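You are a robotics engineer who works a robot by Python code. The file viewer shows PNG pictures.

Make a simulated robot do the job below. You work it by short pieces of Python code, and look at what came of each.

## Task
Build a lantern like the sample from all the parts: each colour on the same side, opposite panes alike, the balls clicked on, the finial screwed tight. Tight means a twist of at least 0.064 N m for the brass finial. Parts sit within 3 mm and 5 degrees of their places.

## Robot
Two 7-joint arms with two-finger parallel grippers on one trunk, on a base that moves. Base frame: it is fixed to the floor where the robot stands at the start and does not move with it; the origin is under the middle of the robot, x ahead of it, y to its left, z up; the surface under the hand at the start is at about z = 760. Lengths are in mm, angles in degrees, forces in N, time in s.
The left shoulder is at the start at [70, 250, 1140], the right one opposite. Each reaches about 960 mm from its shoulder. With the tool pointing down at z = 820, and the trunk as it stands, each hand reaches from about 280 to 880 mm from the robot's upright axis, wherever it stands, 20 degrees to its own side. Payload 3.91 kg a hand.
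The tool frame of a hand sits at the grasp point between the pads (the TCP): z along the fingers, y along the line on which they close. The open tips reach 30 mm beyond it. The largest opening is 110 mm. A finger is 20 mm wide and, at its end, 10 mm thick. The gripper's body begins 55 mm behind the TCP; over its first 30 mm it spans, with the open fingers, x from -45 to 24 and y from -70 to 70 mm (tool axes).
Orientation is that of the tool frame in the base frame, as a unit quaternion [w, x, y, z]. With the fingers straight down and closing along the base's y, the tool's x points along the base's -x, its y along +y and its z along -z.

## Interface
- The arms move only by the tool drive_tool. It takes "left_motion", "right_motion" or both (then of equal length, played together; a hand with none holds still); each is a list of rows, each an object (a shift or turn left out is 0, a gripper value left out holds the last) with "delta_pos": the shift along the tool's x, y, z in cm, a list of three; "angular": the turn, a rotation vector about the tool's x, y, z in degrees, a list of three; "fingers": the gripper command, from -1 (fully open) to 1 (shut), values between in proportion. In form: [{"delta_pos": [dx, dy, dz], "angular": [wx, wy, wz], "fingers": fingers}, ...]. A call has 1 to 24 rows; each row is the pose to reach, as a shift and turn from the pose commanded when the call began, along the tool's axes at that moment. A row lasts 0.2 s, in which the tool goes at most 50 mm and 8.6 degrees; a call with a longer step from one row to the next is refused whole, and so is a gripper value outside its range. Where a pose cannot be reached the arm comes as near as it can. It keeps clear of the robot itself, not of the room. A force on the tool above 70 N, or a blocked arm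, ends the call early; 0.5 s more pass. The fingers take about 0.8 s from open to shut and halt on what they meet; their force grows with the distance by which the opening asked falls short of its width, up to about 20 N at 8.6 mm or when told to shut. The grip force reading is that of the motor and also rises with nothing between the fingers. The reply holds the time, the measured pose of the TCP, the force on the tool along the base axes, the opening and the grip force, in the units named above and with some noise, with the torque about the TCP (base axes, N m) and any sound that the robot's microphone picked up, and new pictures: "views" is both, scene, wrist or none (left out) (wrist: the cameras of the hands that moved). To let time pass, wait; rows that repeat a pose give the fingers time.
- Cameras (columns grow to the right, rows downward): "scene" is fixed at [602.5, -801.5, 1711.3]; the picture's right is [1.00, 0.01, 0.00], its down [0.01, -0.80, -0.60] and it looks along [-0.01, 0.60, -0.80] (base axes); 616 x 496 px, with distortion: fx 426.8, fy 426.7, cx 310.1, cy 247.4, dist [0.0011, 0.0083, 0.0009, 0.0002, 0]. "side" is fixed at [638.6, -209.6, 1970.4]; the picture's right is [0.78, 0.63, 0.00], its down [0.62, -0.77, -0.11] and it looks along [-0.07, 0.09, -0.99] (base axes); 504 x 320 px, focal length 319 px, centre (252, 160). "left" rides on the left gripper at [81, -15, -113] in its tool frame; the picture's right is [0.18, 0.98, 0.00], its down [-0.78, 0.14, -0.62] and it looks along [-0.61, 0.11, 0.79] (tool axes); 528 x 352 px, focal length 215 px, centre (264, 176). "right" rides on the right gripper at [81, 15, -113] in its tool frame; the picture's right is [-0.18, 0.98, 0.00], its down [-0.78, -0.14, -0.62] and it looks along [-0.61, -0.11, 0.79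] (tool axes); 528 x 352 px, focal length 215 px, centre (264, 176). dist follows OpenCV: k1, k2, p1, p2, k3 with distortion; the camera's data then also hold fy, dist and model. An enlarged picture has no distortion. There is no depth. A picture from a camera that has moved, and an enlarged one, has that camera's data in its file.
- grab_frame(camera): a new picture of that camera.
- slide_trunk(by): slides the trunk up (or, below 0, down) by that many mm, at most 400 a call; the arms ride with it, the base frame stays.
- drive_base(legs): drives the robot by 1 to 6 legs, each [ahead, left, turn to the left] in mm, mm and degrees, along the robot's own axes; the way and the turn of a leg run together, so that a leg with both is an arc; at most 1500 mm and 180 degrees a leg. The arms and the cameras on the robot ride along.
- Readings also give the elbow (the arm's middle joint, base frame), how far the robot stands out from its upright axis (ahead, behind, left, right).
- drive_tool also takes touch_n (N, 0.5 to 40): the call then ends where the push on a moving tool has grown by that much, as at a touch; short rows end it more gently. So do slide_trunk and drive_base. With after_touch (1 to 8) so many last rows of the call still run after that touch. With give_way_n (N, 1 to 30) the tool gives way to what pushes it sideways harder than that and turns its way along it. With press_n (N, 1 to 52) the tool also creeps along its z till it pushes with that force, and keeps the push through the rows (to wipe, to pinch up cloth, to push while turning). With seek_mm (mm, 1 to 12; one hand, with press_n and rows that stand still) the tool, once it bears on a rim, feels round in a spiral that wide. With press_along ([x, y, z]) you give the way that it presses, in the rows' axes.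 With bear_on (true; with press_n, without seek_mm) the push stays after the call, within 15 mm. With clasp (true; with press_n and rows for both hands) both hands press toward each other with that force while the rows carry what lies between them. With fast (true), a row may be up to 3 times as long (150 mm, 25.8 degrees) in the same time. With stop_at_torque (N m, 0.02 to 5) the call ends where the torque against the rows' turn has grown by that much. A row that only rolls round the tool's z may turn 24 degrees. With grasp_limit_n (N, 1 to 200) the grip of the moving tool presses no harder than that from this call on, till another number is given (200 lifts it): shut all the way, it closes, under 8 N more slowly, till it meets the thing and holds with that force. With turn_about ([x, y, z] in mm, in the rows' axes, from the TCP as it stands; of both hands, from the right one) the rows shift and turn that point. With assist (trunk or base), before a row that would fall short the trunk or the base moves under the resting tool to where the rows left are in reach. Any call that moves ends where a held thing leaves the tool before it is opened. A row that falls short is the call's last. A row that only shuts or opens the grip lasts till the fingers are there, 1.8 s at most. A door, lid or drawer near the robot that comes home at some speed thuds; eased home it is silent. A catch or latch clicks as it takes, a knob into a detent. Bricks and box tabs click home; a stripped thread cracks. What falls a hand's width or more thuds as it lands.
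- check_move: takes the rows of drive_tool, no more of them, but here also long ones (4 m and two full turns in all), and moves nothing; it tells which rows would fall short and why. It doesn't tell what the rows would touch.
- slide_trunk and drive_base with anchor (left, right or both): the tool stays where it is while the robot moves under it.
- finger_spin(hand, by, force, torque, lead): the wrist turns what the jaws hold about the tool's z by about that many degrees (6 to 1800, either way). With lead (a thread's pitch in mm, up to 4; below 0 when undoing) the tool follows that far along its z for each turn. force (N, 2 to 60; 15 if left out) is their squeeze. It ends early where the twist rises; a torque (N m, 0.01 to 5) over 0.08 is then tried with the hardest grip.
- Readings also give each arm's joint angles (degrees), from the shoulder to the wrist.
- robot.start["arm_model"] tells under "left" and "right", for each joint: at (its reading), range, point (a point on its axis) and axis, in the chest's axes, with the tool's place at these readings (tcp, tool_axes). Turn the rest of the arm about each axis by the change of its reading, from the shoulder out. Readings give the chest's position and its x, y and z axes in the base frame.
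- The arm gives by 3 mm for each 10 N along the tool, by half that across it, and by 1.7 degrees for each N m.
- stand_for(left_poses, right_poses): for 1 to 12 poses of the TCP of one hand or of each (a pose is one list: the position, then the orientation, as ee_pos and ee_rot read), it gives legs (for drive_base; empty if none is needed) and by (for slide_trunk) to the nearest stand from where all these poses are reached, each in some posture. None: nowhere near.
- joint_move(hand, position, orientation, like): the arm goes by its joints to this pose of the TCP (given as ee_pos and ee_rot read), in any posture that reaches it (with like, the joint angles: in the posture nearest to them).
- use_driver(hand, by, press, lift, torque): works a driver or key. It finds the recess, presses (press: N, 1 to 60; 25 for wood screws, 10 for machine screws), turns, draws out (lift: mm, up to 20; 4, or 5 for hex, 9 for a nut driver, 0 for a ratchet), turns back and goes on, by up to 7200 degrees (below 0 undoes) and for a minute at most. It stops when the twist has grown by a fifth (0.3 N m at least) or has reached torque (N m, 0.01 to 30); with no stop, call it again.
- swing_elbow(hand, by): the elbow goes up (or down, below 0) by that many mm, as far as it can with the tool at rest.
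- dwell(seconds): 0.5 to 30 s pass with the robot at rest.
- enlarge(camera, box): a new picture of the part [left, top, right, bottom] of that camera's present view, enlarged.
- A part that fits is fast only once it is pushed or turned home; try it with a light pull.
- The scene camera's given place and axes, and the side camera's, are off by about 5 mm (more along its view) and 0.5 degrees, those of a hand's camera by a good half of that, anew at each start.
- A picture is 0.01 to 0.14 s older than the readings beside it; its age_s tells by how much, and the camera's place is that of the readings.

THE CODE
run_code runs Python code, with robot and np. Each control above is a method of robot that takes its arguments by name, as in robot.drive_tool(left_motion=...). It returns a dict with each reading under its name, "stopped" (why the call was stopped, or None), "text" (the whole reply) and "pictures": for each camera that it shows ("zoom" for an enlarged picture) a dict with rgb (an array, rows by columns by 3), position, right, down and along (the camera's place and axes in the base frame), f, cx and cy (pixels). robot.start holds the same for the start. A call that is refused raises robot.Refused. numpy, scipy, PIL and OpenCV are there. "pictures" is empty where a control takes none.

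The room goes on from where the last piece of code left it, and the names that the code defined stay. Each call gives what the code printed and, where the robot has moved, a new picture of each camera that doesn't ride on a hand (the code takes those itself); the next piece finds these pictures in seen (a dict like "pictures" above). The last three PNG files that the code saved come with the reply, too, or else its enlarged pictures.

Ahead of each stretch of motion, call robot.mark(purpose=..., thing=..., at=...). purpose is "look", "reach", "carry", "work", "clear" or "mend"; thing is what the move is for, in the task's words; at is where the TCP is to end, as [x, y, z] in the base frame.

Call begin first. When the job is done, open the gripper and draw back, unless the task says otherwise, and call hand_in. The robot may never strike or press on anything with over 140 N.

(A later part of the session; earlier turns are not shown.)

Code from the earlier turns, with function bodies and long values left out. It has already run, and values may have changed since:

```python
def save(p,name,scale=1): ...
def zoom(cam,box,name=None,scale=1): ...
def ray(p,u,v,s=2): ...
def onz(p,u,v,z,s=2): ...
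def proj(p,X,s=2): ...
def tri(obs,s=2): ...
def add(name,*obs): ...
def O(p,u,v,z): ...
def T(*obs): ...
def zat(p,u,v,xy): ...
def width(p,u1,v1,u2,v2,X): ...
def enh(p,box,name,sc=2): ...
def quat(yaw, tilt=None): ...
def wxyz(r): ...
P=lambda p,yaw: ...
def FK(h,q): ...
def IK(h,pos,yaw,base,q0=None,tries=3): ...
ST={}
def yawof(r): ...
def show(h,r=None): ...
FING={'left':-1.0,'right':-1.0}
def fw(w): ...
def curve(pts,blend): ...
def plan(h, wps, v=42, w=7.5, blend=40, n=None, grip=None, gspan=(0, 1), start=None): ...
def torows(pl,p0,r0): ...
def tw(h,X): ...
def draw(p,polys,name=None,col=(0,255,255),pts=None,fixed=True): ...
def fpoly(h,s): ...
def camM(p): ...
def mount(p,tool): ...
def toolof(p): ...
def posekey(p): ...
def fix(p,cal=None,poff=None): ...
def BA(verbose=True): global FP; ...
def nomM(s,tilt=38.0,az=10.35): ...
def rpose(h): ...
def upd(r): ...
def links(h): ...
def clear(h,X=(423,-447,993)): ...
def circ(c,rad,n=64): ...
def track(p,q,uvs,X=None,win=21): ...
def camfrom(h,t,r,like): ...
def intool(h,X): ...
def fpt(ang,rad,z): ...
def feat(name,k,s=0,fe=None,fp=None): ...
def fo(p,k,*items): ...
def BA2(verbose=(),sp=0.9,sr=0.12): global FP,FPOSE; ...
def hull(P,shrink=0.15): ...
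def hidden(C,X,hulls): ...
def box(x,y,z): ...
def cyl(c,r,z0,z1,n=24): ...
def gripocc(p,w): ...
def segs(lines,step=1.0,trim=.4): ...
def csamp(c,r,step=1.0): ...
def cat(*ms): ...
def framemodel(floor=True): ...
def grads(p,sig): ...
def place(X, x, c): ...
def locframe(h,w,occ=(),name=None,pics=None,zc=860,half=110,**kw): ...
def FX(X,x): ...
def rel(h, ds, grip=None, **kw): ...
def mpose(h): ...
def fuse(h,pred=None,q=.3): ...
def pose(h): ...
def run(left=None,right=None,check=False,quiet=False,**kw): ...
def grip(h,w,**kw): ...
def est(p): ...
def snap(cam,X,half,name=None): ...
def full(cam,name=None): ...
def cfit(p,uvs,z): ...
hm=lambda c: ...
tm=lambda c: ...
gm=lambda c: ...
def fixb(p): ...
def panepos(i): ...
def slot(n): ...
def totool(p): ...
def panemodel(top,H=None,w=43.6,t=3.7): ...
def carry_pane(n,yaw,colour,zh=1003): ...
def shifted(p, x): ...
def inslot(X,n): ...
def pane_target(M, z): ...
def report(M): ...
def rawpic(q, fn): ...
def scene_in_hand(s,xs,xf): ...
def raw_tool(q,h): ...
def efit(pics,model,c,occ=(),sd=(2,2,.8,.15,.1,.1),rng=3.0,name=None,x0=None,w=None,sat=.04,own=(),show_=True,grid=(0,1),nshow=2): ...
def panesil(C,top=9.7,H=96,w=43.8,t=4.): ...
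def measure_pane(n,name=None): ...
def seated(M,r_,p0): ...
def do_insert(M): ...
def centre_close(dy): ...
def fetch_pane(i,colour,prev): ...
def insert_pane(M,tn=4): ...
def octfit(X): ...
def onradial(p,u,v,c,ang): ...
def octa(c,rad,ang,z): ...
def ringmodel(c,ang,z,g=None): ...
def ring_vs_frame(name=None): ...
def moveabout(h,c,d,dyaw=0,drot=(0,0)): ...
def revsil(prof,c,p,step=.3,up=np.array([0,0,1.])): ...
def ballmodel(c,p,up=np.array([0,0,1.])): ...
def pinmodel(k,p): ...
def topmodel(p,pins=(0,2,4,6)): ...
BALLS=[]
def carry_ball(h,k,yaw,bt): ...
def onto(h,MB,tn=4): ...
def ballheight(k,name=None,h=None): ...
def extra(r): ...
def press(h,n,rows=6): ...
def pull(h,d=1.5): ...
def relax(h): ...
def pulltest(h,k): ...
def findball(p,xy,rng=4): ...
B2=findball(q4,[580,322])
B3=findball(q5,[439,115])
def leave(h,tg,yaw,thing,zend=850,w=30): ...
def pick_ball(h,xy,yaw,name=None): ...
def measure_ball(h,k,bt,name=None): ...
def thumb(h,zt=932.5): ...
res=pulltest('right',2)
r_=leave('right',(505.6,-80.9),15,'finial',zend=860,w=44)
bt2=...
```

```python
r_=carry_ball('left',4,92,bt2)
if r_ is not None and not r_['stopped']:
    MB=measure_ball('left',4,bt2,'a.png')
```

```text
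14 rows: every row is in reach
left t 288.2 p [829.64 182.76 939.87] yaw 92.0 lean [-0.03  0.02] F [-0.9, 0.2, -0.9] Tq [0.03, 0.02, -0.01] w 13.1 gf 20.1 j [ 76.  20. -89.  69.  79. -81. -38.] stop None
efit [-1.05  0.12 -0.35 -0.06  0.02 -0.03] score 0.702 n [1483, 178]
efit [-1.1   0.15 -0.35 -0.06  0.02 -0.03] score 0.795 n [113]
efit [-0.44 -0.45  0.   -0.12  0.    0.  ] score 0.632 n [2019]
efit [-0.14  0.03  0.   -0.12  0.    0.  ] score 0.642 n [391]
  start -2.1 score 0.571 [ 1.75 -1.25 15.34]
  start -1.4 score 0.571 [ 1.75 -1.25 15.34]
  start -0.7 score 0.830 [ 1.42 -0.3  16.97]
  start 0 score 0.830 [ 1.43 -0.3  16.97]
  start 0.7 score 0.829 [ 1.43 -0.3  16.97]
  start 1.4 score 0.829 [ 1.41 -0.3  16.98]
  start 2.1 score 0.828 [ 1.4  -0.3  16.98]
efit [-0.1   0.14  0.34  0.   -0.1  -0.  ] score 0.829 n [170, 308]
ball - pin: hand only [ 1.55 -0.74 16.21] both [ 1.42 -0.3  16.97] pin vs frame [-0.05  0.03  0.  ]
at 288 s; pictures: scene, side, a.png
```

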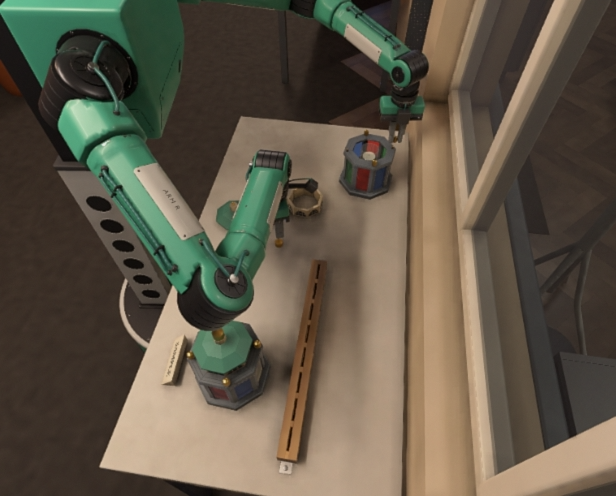

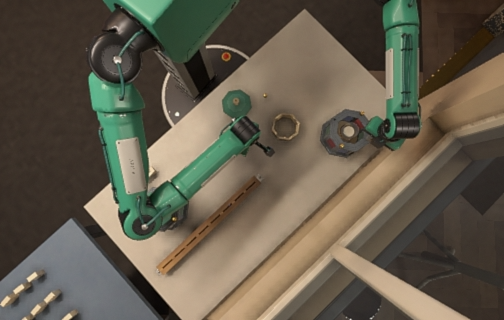

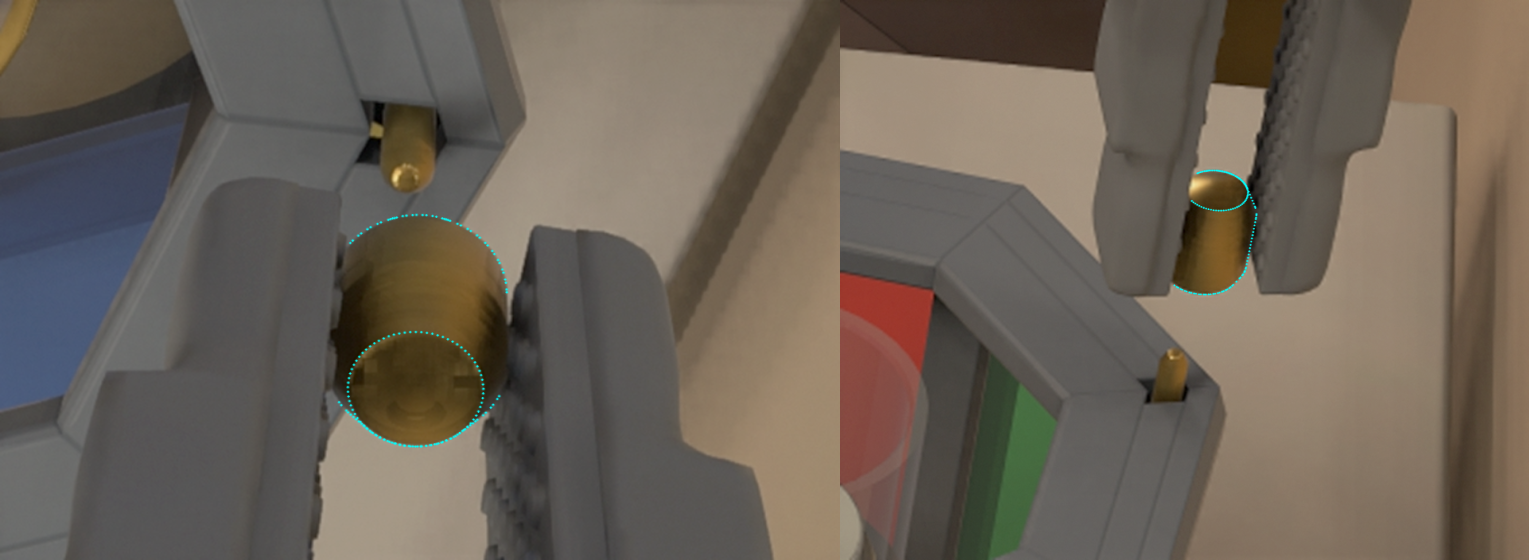

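```python
robot.mark(purpose='carry',thing='ball',at=[828.2,183.1,915.5])
r_=onto('left',MB)
g=ballheight(4,'a.png','left')
```

```text
left t 290.6 p [828.98 182.42 916.06] yaw 92.1 lean [-0.09  0.02] F [0.5, -0.1, -0.3] Tq [0.01, 0.01, -0.03] w 13.1 gf 20.3 j [ 75.  20. -91.  68.  79. -79. -38.] stop stopped in row 9 (left hand): the force on the tool changed by as much as was asked; the commanded pose now lies on the row's line, as far along as the tool got
["stopped in row 9 (left hand): the force on the tool changed by as much as was asked; the commanded pose now lies on the row's line, as far along as the tool got"]
travel [ -0.66  -0.34 -23.81] to seat 24.674703938190714
ball 4 gap 0.81 score 0.82
at 291 s; pictures: scene, side, a.png
```

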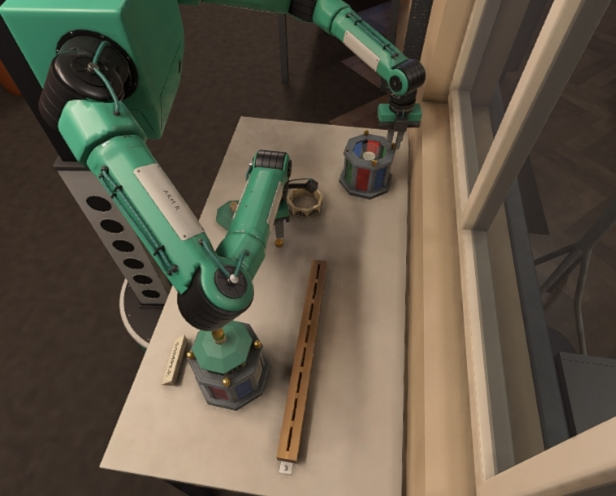

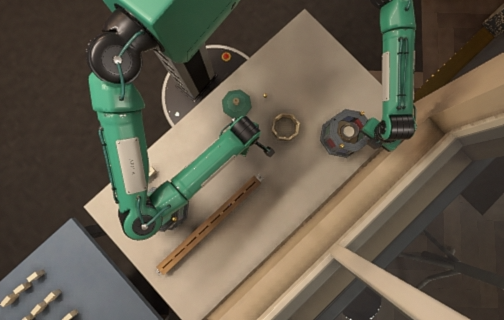

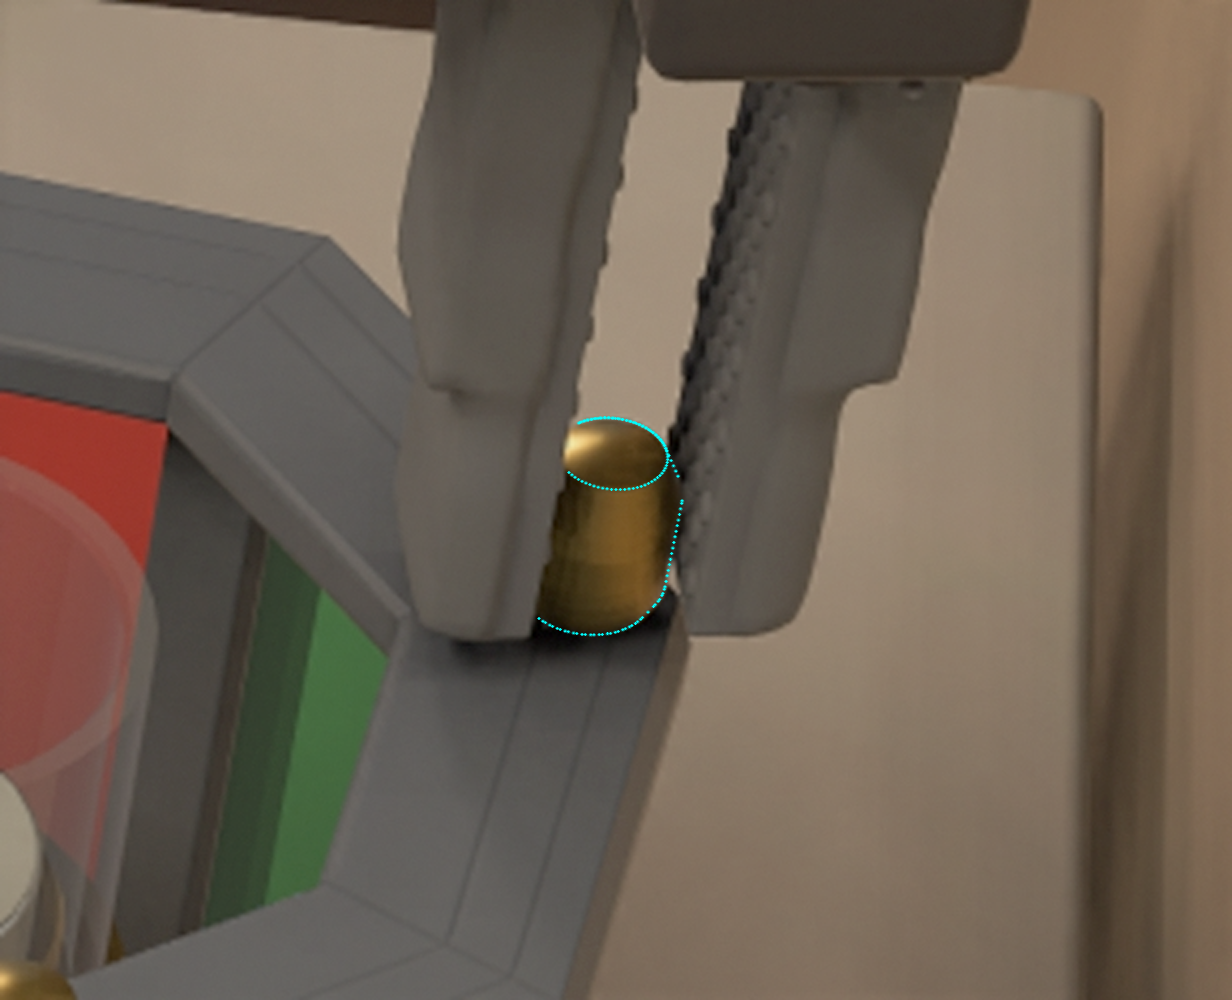

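```python
r_=thumb('left')
g=ballheight(4,'a.png','left')
```

```text
left t 293.6 p [828.5  182.76 932.17] yaw 92.1 lean [-0.16  0.06] F [0.3, 0.3, 0.9] Tq [0.03, 0.02, -0.01] w 0.0 gf 15.4 j [ 76.  20. -90.  69.  79. -80. -38.] stop None
['heard: snap']
left t 295.4 p [827.38 182.6  930.72] yaw 92.1 lean [ 0.01 -0.02] F [-4.4, 2.0, 21.9] Tq [0.09, 0.1, 0.01] w 0.0 gf 14.7 j [ 75.  20. -90.  68.  79. -80. -38.] stop None
[]
ball 4 gap 0.99 score 0.77
at 295 s; pictures: scene, side, a.png
```

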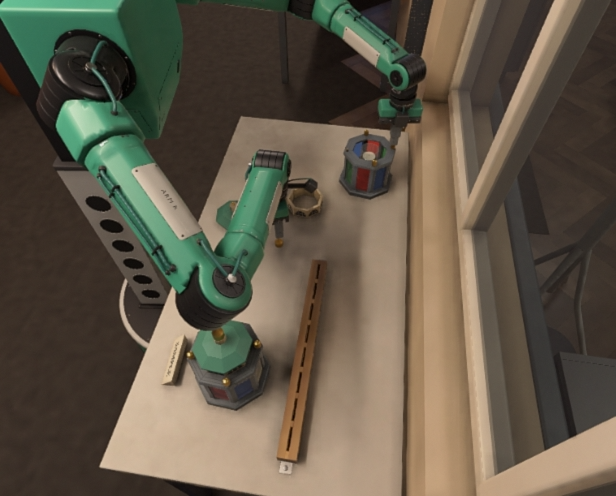

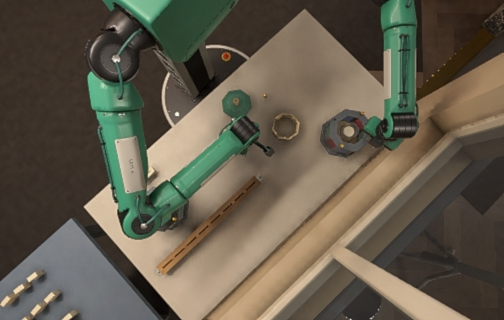

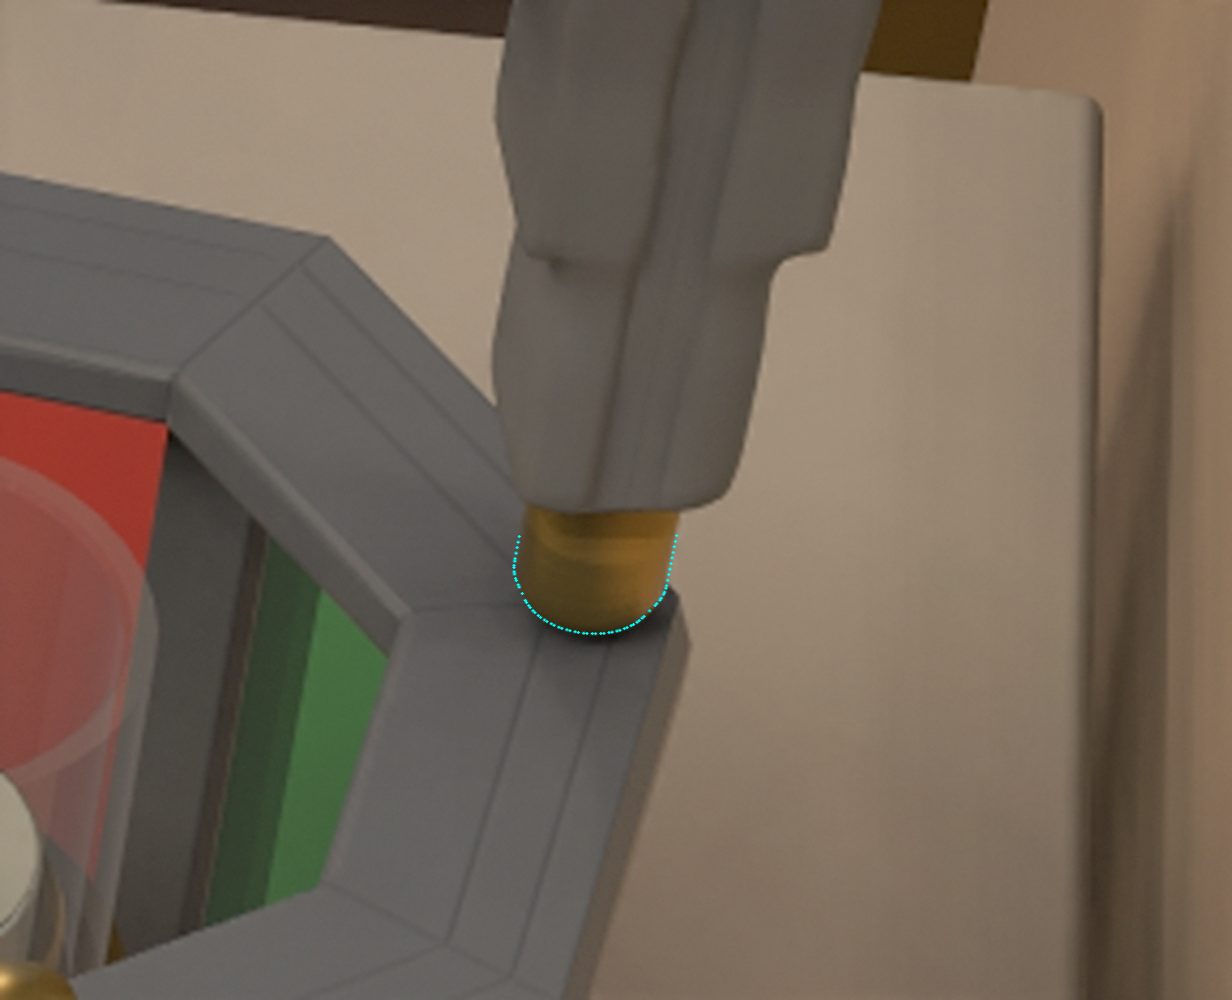

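```python
g=ballheight(6,'a.png');g=ballheight(2,'b.png')
print(r_['text'])
```

```text
ball 6 gap -0.10 score 0.76
ball 2 gap 0.92 score 0.72
t: 295.4
left_ee_pos: [828.3, 184.3, 931.5]
left_ee_rot: [0.0, 0.694, 0.72, 0.0]
left_force: [-4.4, 2.0, 21.9]
left_mean force: [-2.5, 2.0, 18.03]
left_wrist_torque: [0.09, 0.1, 0.01]
left_grip_width: 0.0
left_gripper_force: 14.7
left_joint angles: [75.4, 19.8, -90.0, 68.4, 78.9, -80.3, -38.4]
left_elbow: [574.1, 448.9, 1186.0]
right_ee_pos: [505.3, -79.0, 859.9]
right_ee_rot: [-0.001, 0.991, 0.131, 0.001]
right_force: [0.4, 0.4, -0.2]
right_mean force: [0.05, 0.04, -0.01]
right_wrist_torque: [-0.02, -0.02, -0.01]
right_grip_width: 44.1
right_gripper_force: 0.0
right_joint angles: [52.4, 45.6, -90.5, 125.4, -127.5, 83.2, 67.2]
right_elbow: [441.2, -441.9, 1104.5]
left joints allow a turn about the tool's z of: [130.0, -210.0]
trunk travel left (down, up): [-719.0, 221.0]
robot x, y, heading: [135.7, 78.9, 0.2]
stands out: [750.0, 290.0, 439.0, 592.0]
chest position: [136.3, 80.4, 1284.4]
chest axes: [[1.0, 0.0015, -0.0012], [-0.0015, 1.0, 0.0006], [0.0012, -0.0006, 1.0]]
at 295 s; pictures: a.png, b.png
```

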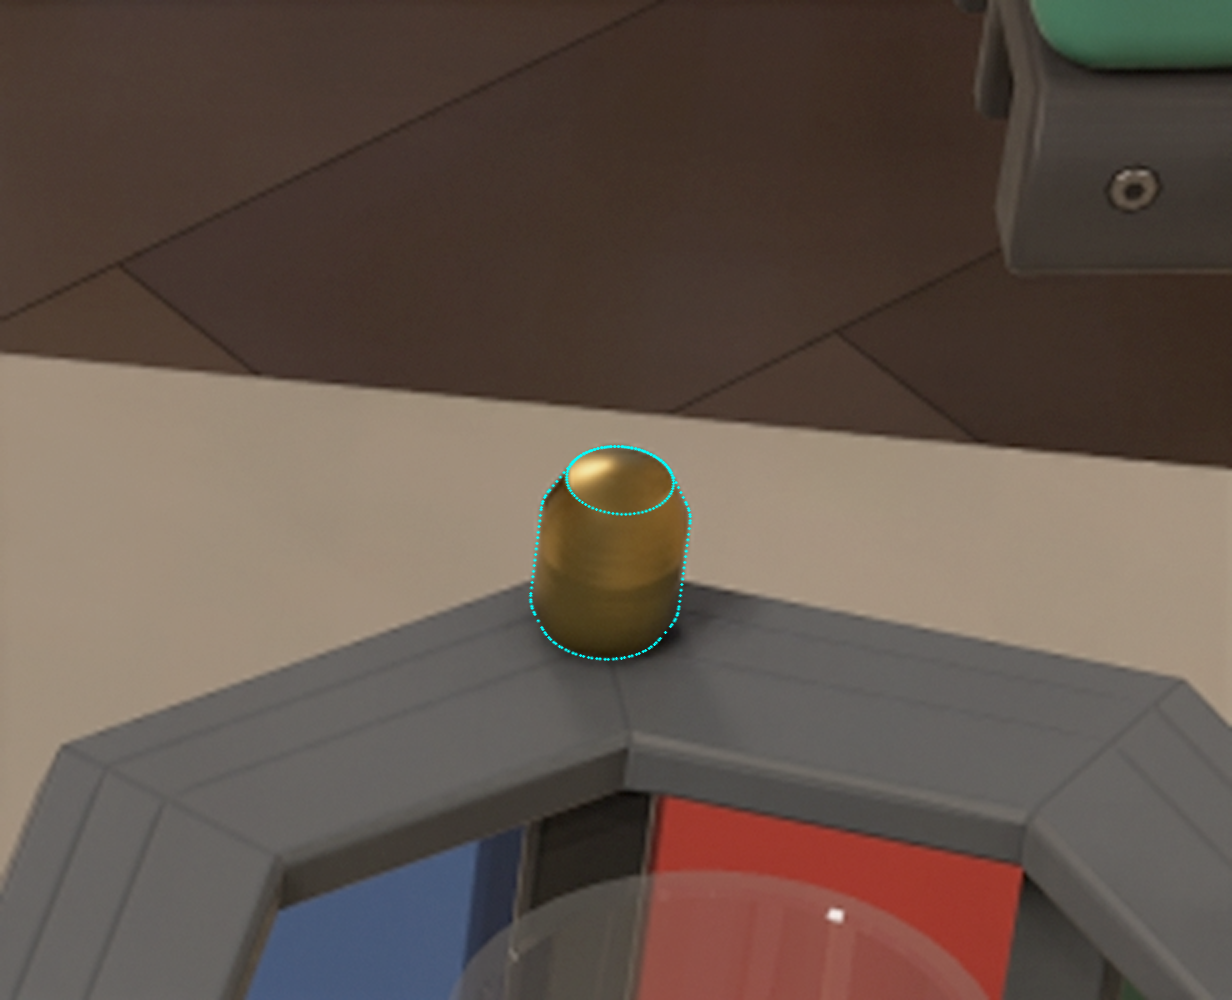

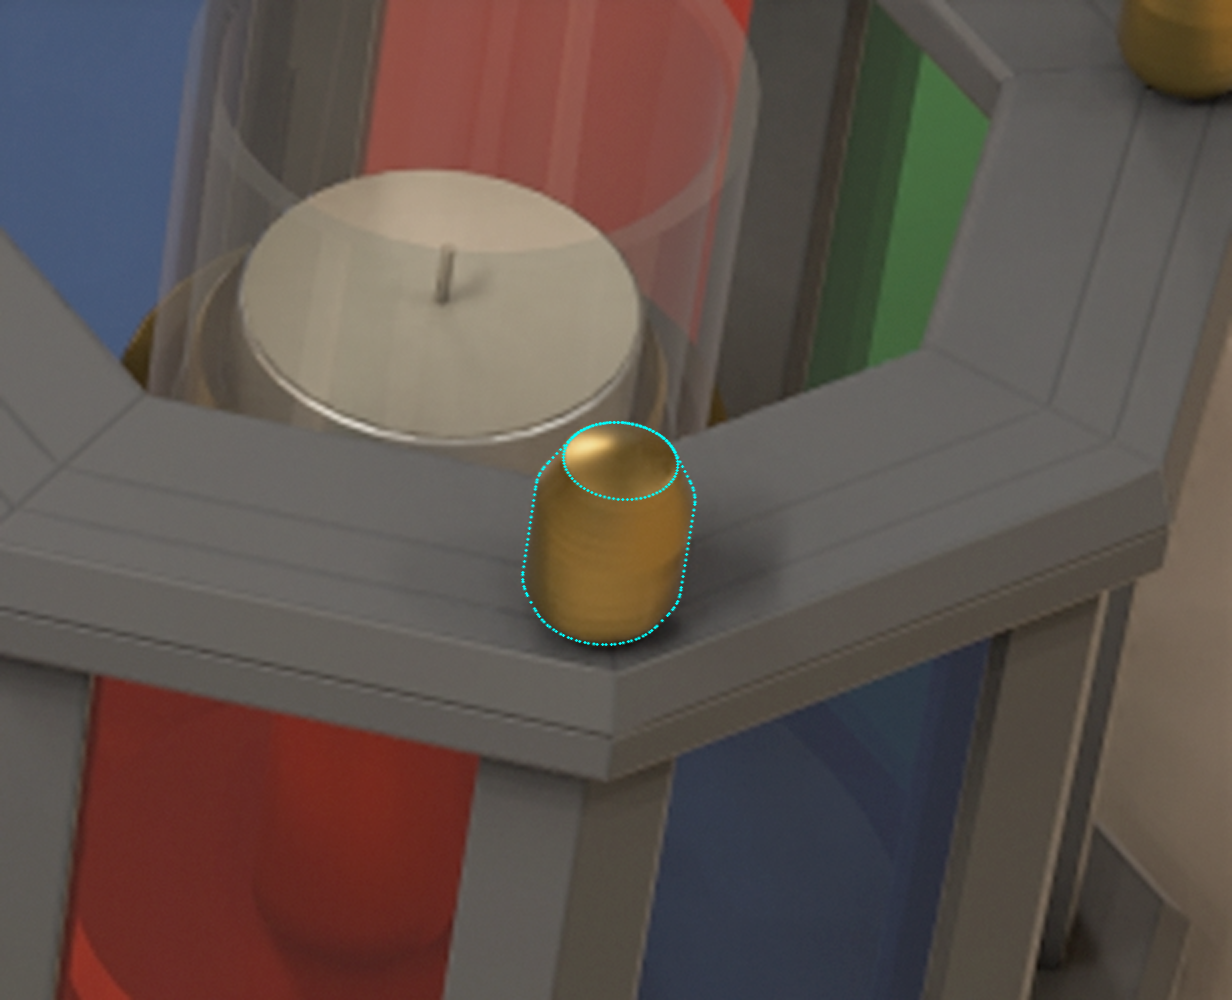

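```python
res=pulltest('left',4);print(res)
```

```text
left t 297.0 p [827.11 183.37 933.44] yaw 92.1 lean [-0.03 -0.03] F [0.2, 0.8, -0.7] Tq [-0.05, 0.01, -0.01] w 21.9 gf 0.1 j [ 76.  20. -90.  70.  79. -81. -38.] stop None
[]
regrip [  0.5   -0.66 -16.21]
left t 299.0 p [827.45 182.39 917.28] yaw 92.0 lean [-0.04 -0.01] F [0.7, 1.5, 0.3] Tq [0.03, -0.02, -0.05] w 13.1 gf 19.8 j [ 74.  20. -90.  68.  78. -80. -38.] stop None
left t 300.1 p [827.33 182.09 917.33] yaw 92.0 lean [-0.13 -0.  ] F [-0.9, -0.5, -2.6] Tq [-0.06, 0.03, 0.02] w 13.1 gf 20.1 j [ 74.  20. -90.  68.  78. -80. -38.] stop None
[] ['left_mean force: [-0.57, -0.78, -2.88]', 'right_mean force: [0.4, 0.24, -0.1]']
ball 4 gap 0.82 score 0.80
(-2.88, np.float64(0.8210425928855932))
at 300 s; pictures: scene, side, a.png
```

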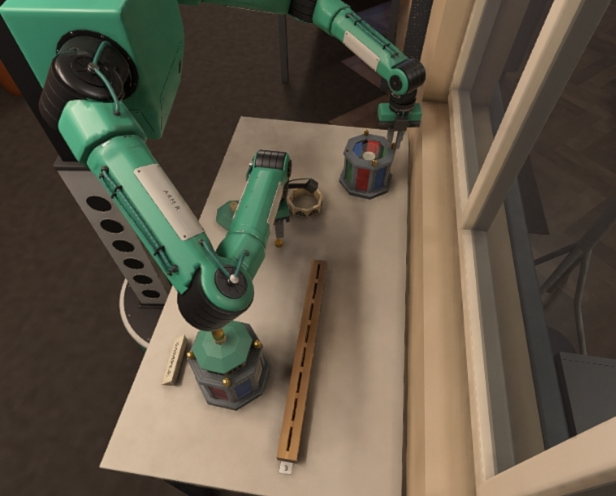

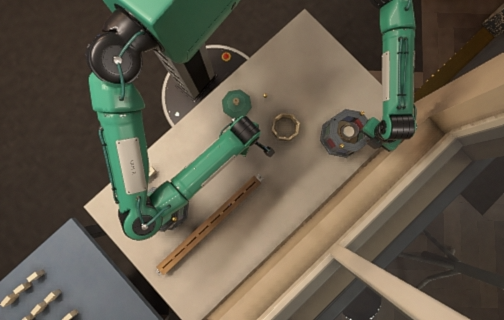

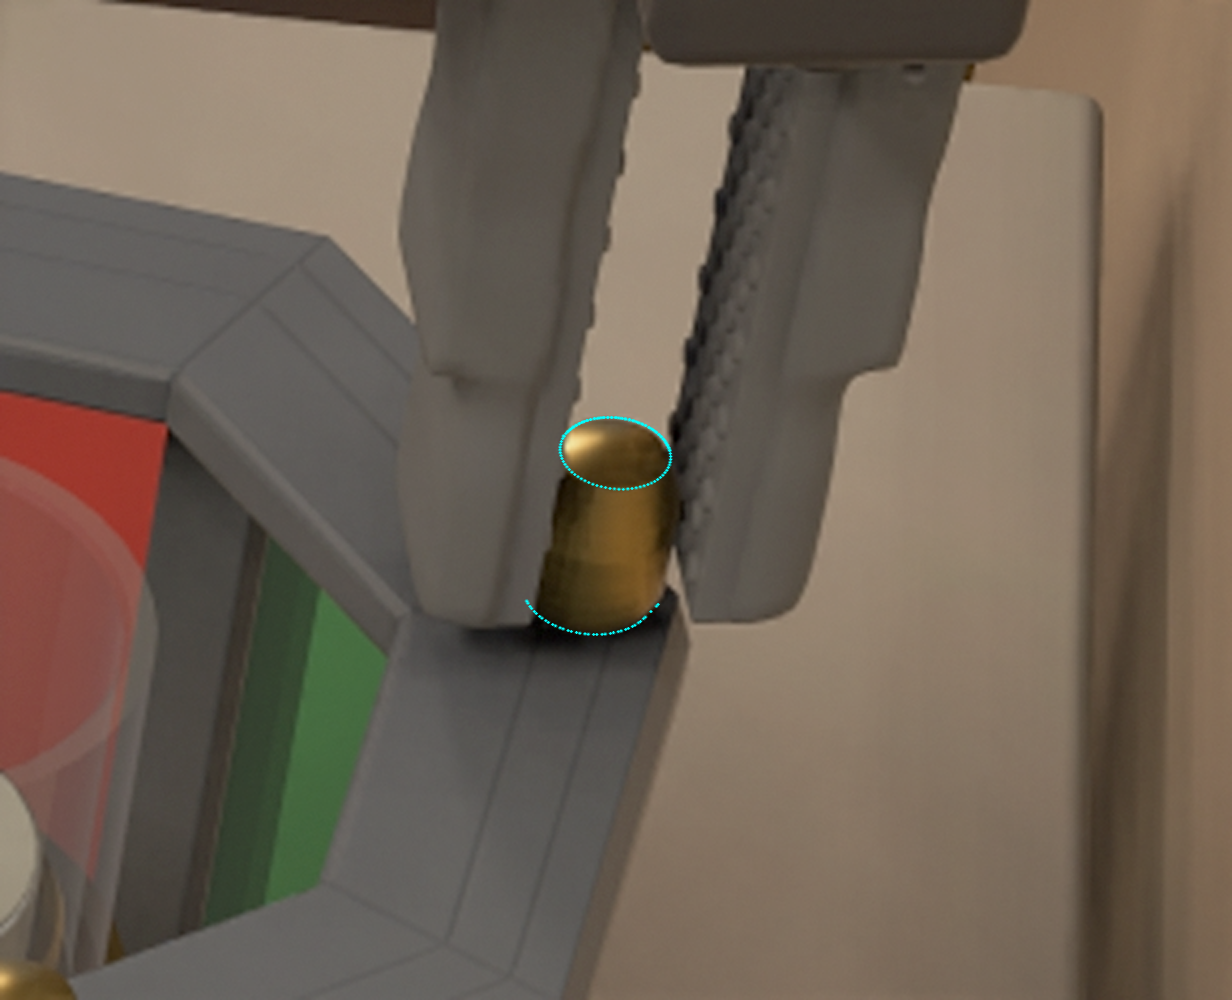

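```python
BALLS.append(4)
r_=leave('left',B3,100,'ball',zend=850,w=30)
if r_ is not None and not r_['stopped']:
    bt3=pick_ball('left',B3,100,'a.png')
```

```text
16 rows: every row is in reach
left t 304.5 p [438.29 117.36 849.96] yaw 100.0 lean [ 0.02 -0.01] F [-0.1, -0.3, 0.5] Tq [0.0, -0.01, -0.01] w 30.5 gf 0.0 j [  59.   24. -105.  124.   51.  -85.   26.] stop None
efit [-1.41  0.2   0.    0.    0.    0.  ] score 0.619 n [206]
ball at [436.98 117.13]
left t 306.1 p [437.17 117.37 792.23] yaw 100.0 lean [0.04 0.09] F [-0.1, 0.3, -0.3] Tq [0.0, 0.02, 0.02] w 24.3 gf 0.1 j [  55.   23. -108.  118.   45.  -80.   24.] stop None
left t 306.7 p [437.31 117.61 792.38] yaw 100.0 lean [0.08 0.  ] F [-0.1, 0.0, 0.7] Tq [-0.02, 0.03, -0.02] w 12.7 gf 19.7 j [  55.   24. -108.  118.   45.  -80.   24.] stop None
efit [-0.99  0.04  1.49  0.    0.64  1.04] score 0.736 n [165]
in hand [-0.99  0.04 33.99]
at 307 s; pictures: scene, side, a.png
```

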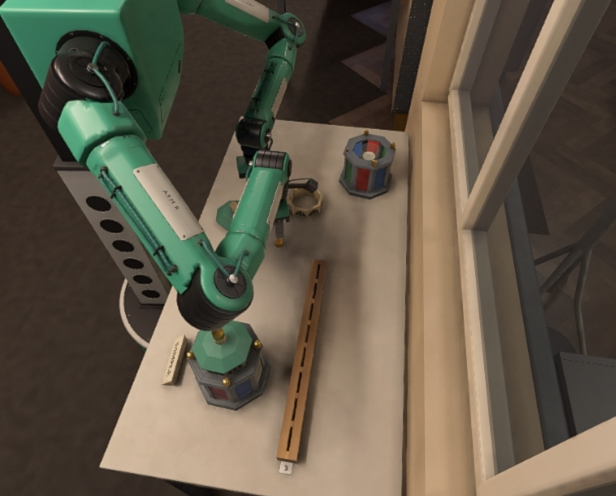

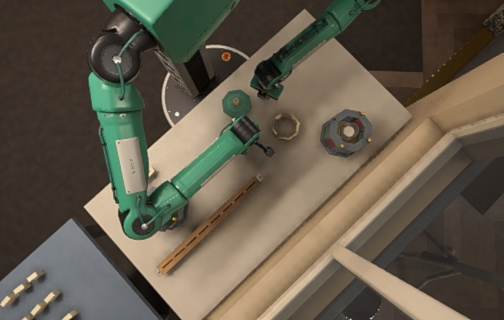

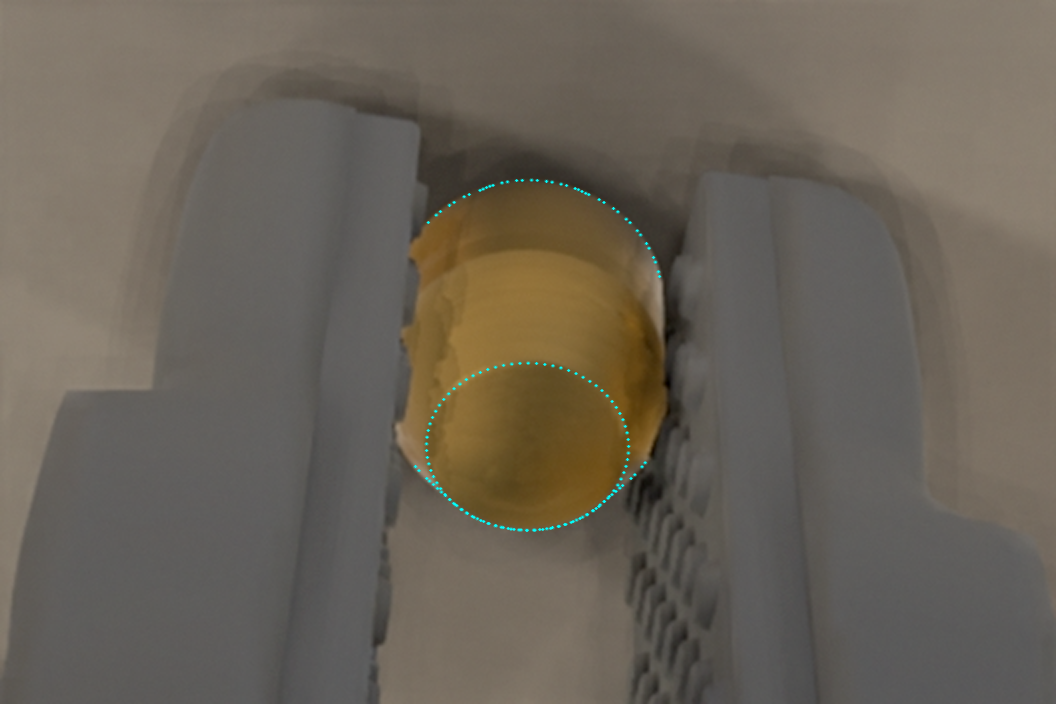

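```python
r_=carry_ball('left',0,90,bt3)
if r_ is not None and not r_['stopped']:
    MB=measure_ball('left',0,bt3,'a.png')
```

```text
13 rows: every row is in reach
left t 309.7 p [696.14 170.71 940.33] yaw 90.0 lean [ 0.02 -0.  ] F [0.5, 0.2, 0.4] Tq [0.02, -0.01, 0.02] w 12.7 gf 19.8 j [ 74.  29. -92.  98.  75. -82. -20.] stop None
efit [-1.5  -0.19 -0.81 -0.14  0.02 -0.01] score 0.641 n [1401, 204]
efit [-1.49  0.06 -0.81 -0.14  0.02 -0.01] score 0.798 n [111]
efit [-0.49 -0.45  0.   -0.09  0.    0.  ] score 0.627 n [1862]
efit [-0.39 -0.19  0.   -0.09  0.    0.  ] score 0.635 n [413]
  start -2.1 score 0.586 [ 1.8  -0.62 17.5 ]
  start -1.4 score 0.579 [ 1.75 -0.8  17.18]
  start -0.7 score 0.586 [ 1.8  -0.61 17.5 ]
  start 0 score 0.586 [ 1.8  -0.62 17.5 ]
  start 0.7 score 0.790 [ 1.69  0.41 19.19]
  start 1.4 score 0.790 [ 1.69  0.41 19.19]
  start 2.1 score 0.790 [ 1.68  0.41 19.19]
efit [-0.09  0.99  1.8   0.   -0.02  0.26] score 0.791 n [165, 340]
ball - pin: hand only [ 1.72 -0.65 17.44] both [ 1.66  0.39 19.19] pin vs frame [0.02 0.25 0.  ]
at 310 s; pictures: scene, side, a.png
```

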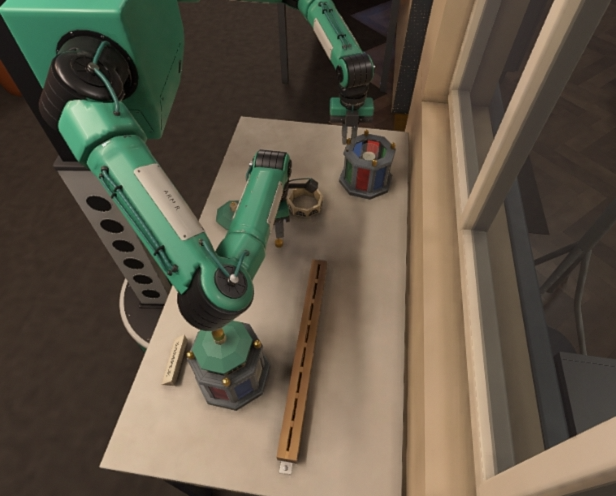

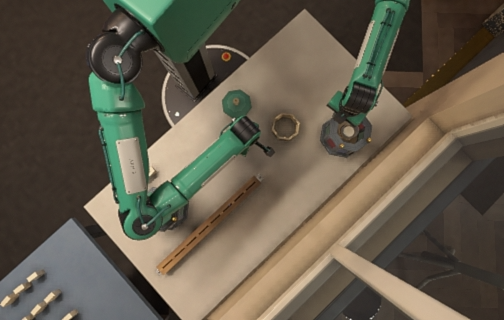

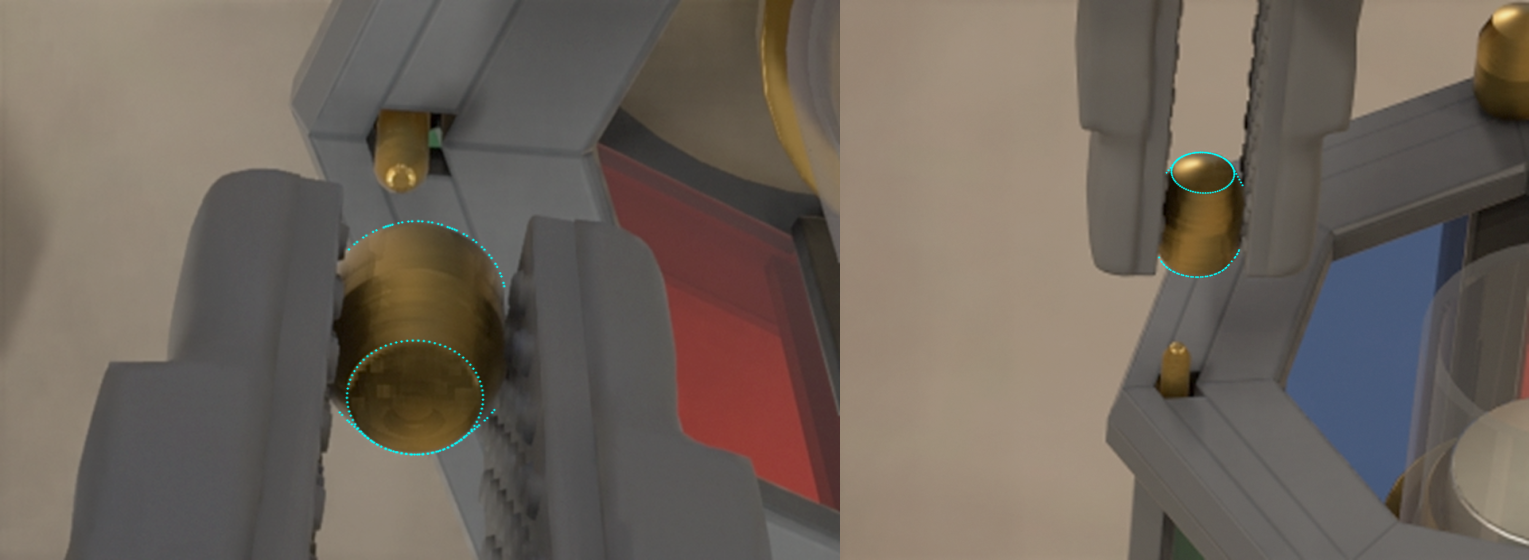

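```python
robot.mark(purpose='carry',thing='ball',at=[694.5,170.3,914.5])
r_=onto('left',MB)
g=ballheight(0,'a.png','left')
print(r_['text'])
```

```text
left t 312.2 p [695.33 170.1  915.94] yaw 90.1 lean [-0.01  0.07] F [0.1, 1.0, 0.2] Tq [0.08, -0.06, -0.03] w 12.7 gf 20.2 j [ 72.  29. -93.  97.  73. -81. -20.] stop stopped in row 10 (left hand): the force on the tool changed by as much as was asked; the commanded pose now lies on the row's line, as far along as the tool got
["stopped in row 10 (left hand): the force on the tool changed by as much as was asked; the commanded pose now lies on the row's line, as far along as the tool got"]
travel [ -0.81  -0.61 -24.38] to seat 26.892257826738568
ball 0 gap 1.10 score 0.76
t: 312.2
left_ee_pos: [696.4, 171.4, 916.4]
left_ee_rot: [0.0, 0.707, 0.708, 0.0]
left_force: [0.1, 1.0, 0.2]
left_wrist_torque: [0.08, -0.06, -0.03]
left_grip_width: 12.7
left_gripper_force: 20.2
left_joint angles: [72.5, 28.6, -93.0, 96.8, 72.9, -80.7, -20.0]
left_elbow: [547.2, 507.6, 1173.4]
right_ee_pos: [506.2, -79.1, 859.2]
right_ee_rot: [-0.001, 0.991, 0.131, 0.0]
right_force: [0.2, 0.1, 1.2]
right_wrist_torque: [0.0, -0.01, 0.0]
right_grip_width: 44.1
right_gripper_force: 0.1
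right_joint angles: [52.4, 45.7, -90.5, 125.7, -127.6, 83.3, 67.4]
right_elbow: [439.1, -439.3, 1104.5]
left joints allow a turn about the tool's z of: [150.0, -200.0]
trunk travel left (down, up): [-719.0, 221.0]
robot x, y, heading: [135.7, 78.9, 0.2]
stands out: [617.0, 290.0, 494.0, 592.0]
chest position: [139.1, 81.3, 1284.1]
chest axes: [[1.0, 0.0015, -0.0037], [-0.0015, 1.0, 0.0002], [0.0037, -0.0002, 1.0]]
stopped in row 10 (left hand): the force on the tool changed by as much as was asked; the commanded pose now lies on the row's line, as far along as the tool got
at 312 s; pictures: scene, side, a.png
```

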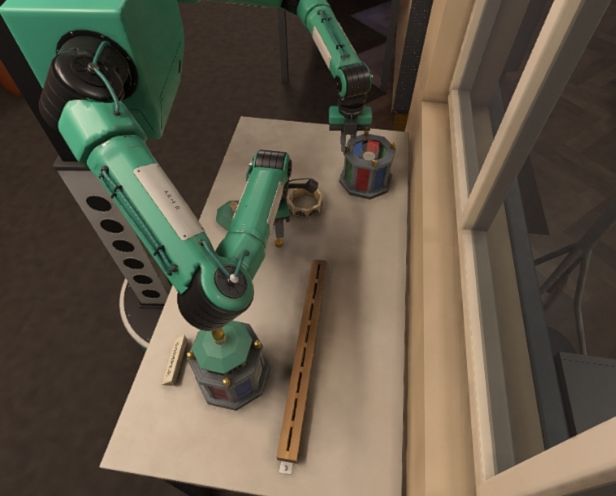

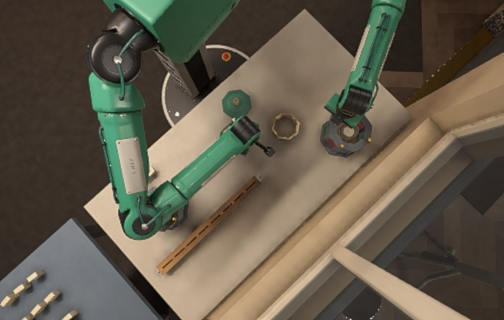

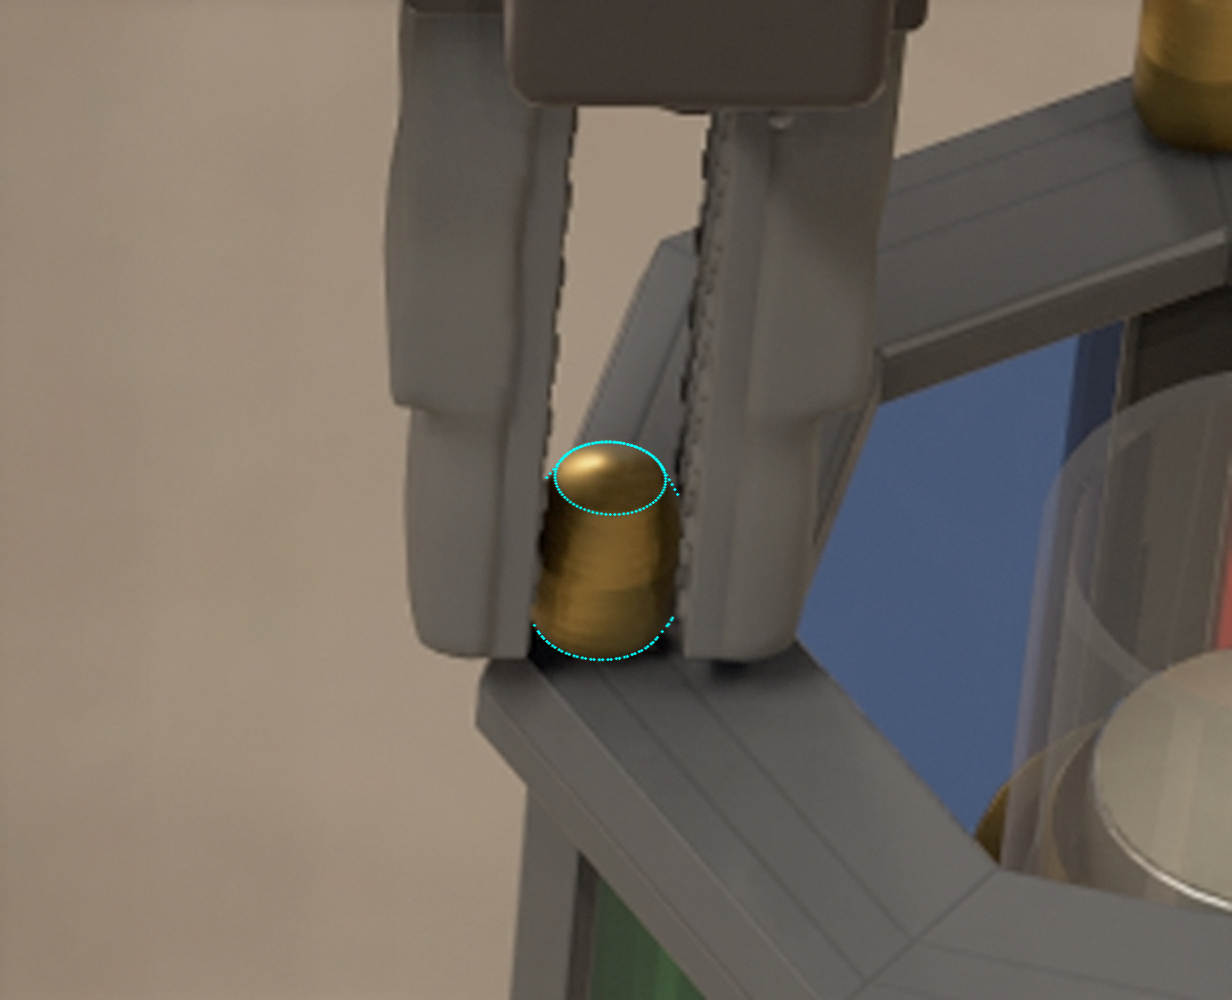

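```python
p,r=pose('left');robot.mark(purpose='work',thing='ball',at=[p[0],p[1],914.5])
r_=press('left',8,4)
g=ballheight(0,'a.png','left')
```

```text
left t 313.1 p [695.33 170.08 915.67] yaw 90.1 lean [0.01 0.06] F [-1.3, 3.1, 7.7] Tq [0.05, 0.04, 0.0] w 12.7 gf 20.2 j [ 72.  29. -93.  97.  73. -81. -20.] stop None
[]
ball 0 gap 0.80 score 0.77
at 313 s; pictures: scene, side, a.png
```

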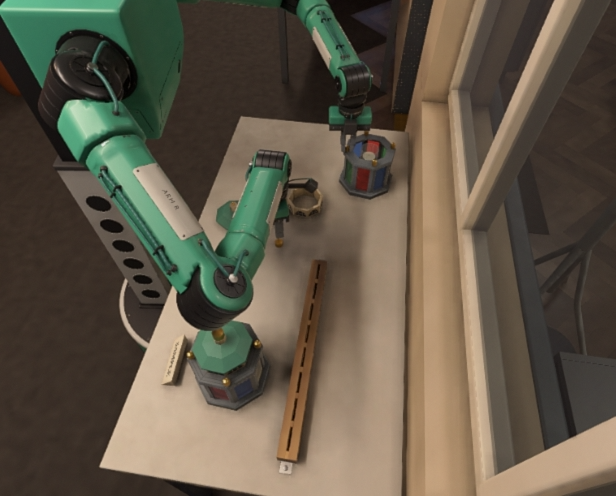

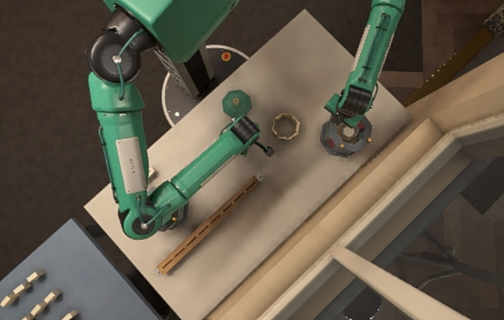

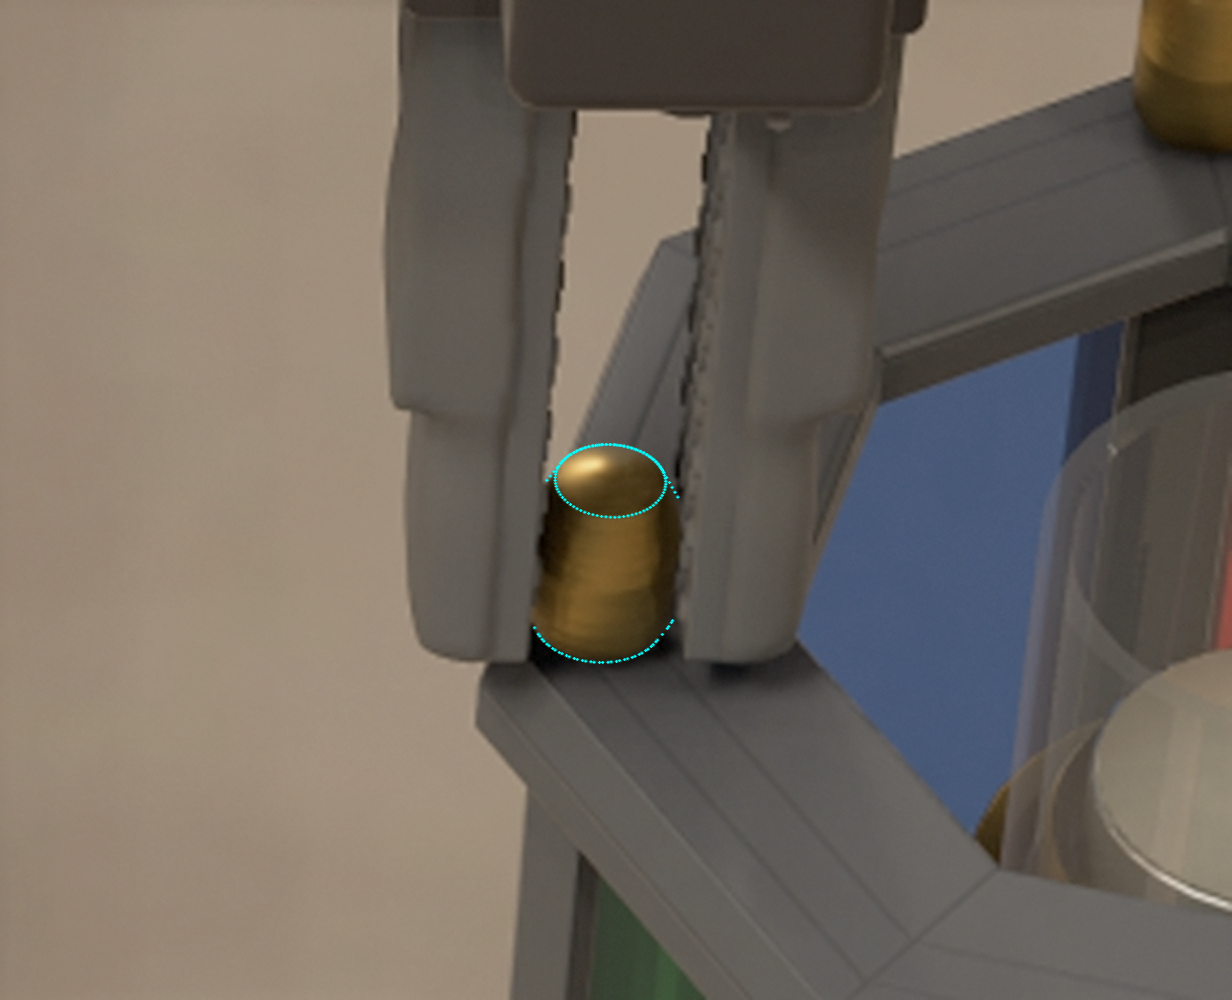

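```python
d=ST['left_force'][2]/1.9
r_=upd(robot.drive_tool(left_motion=[{'delta_pos':[0,0,-d/10]},{'delta_pos':[0,0,-d/10],'fingers':fw(20)},{'delta_pos':[0,0,-d/10-.2],'fingers':fw(20)}]));FING['left']=fw(20);fuse('left');show('left');print(extra(r_))
g=ballheight(0,'a.png','left')
```

```text
left t 314.2 p [694.12 170.46 918.27] yaw 89.6 lean [-0.06  0.13] F [0.2, -1.1, 0.0] Tq [0.01, 0.03, 0.0] w 20.1 gf 0.1 j [ 73.  29. -93.  97.  73. -81. -20.] stop None
[]
ball 0 gap 1.33 score 0.74
at 314 s; pictures: scene, side, a.png
```

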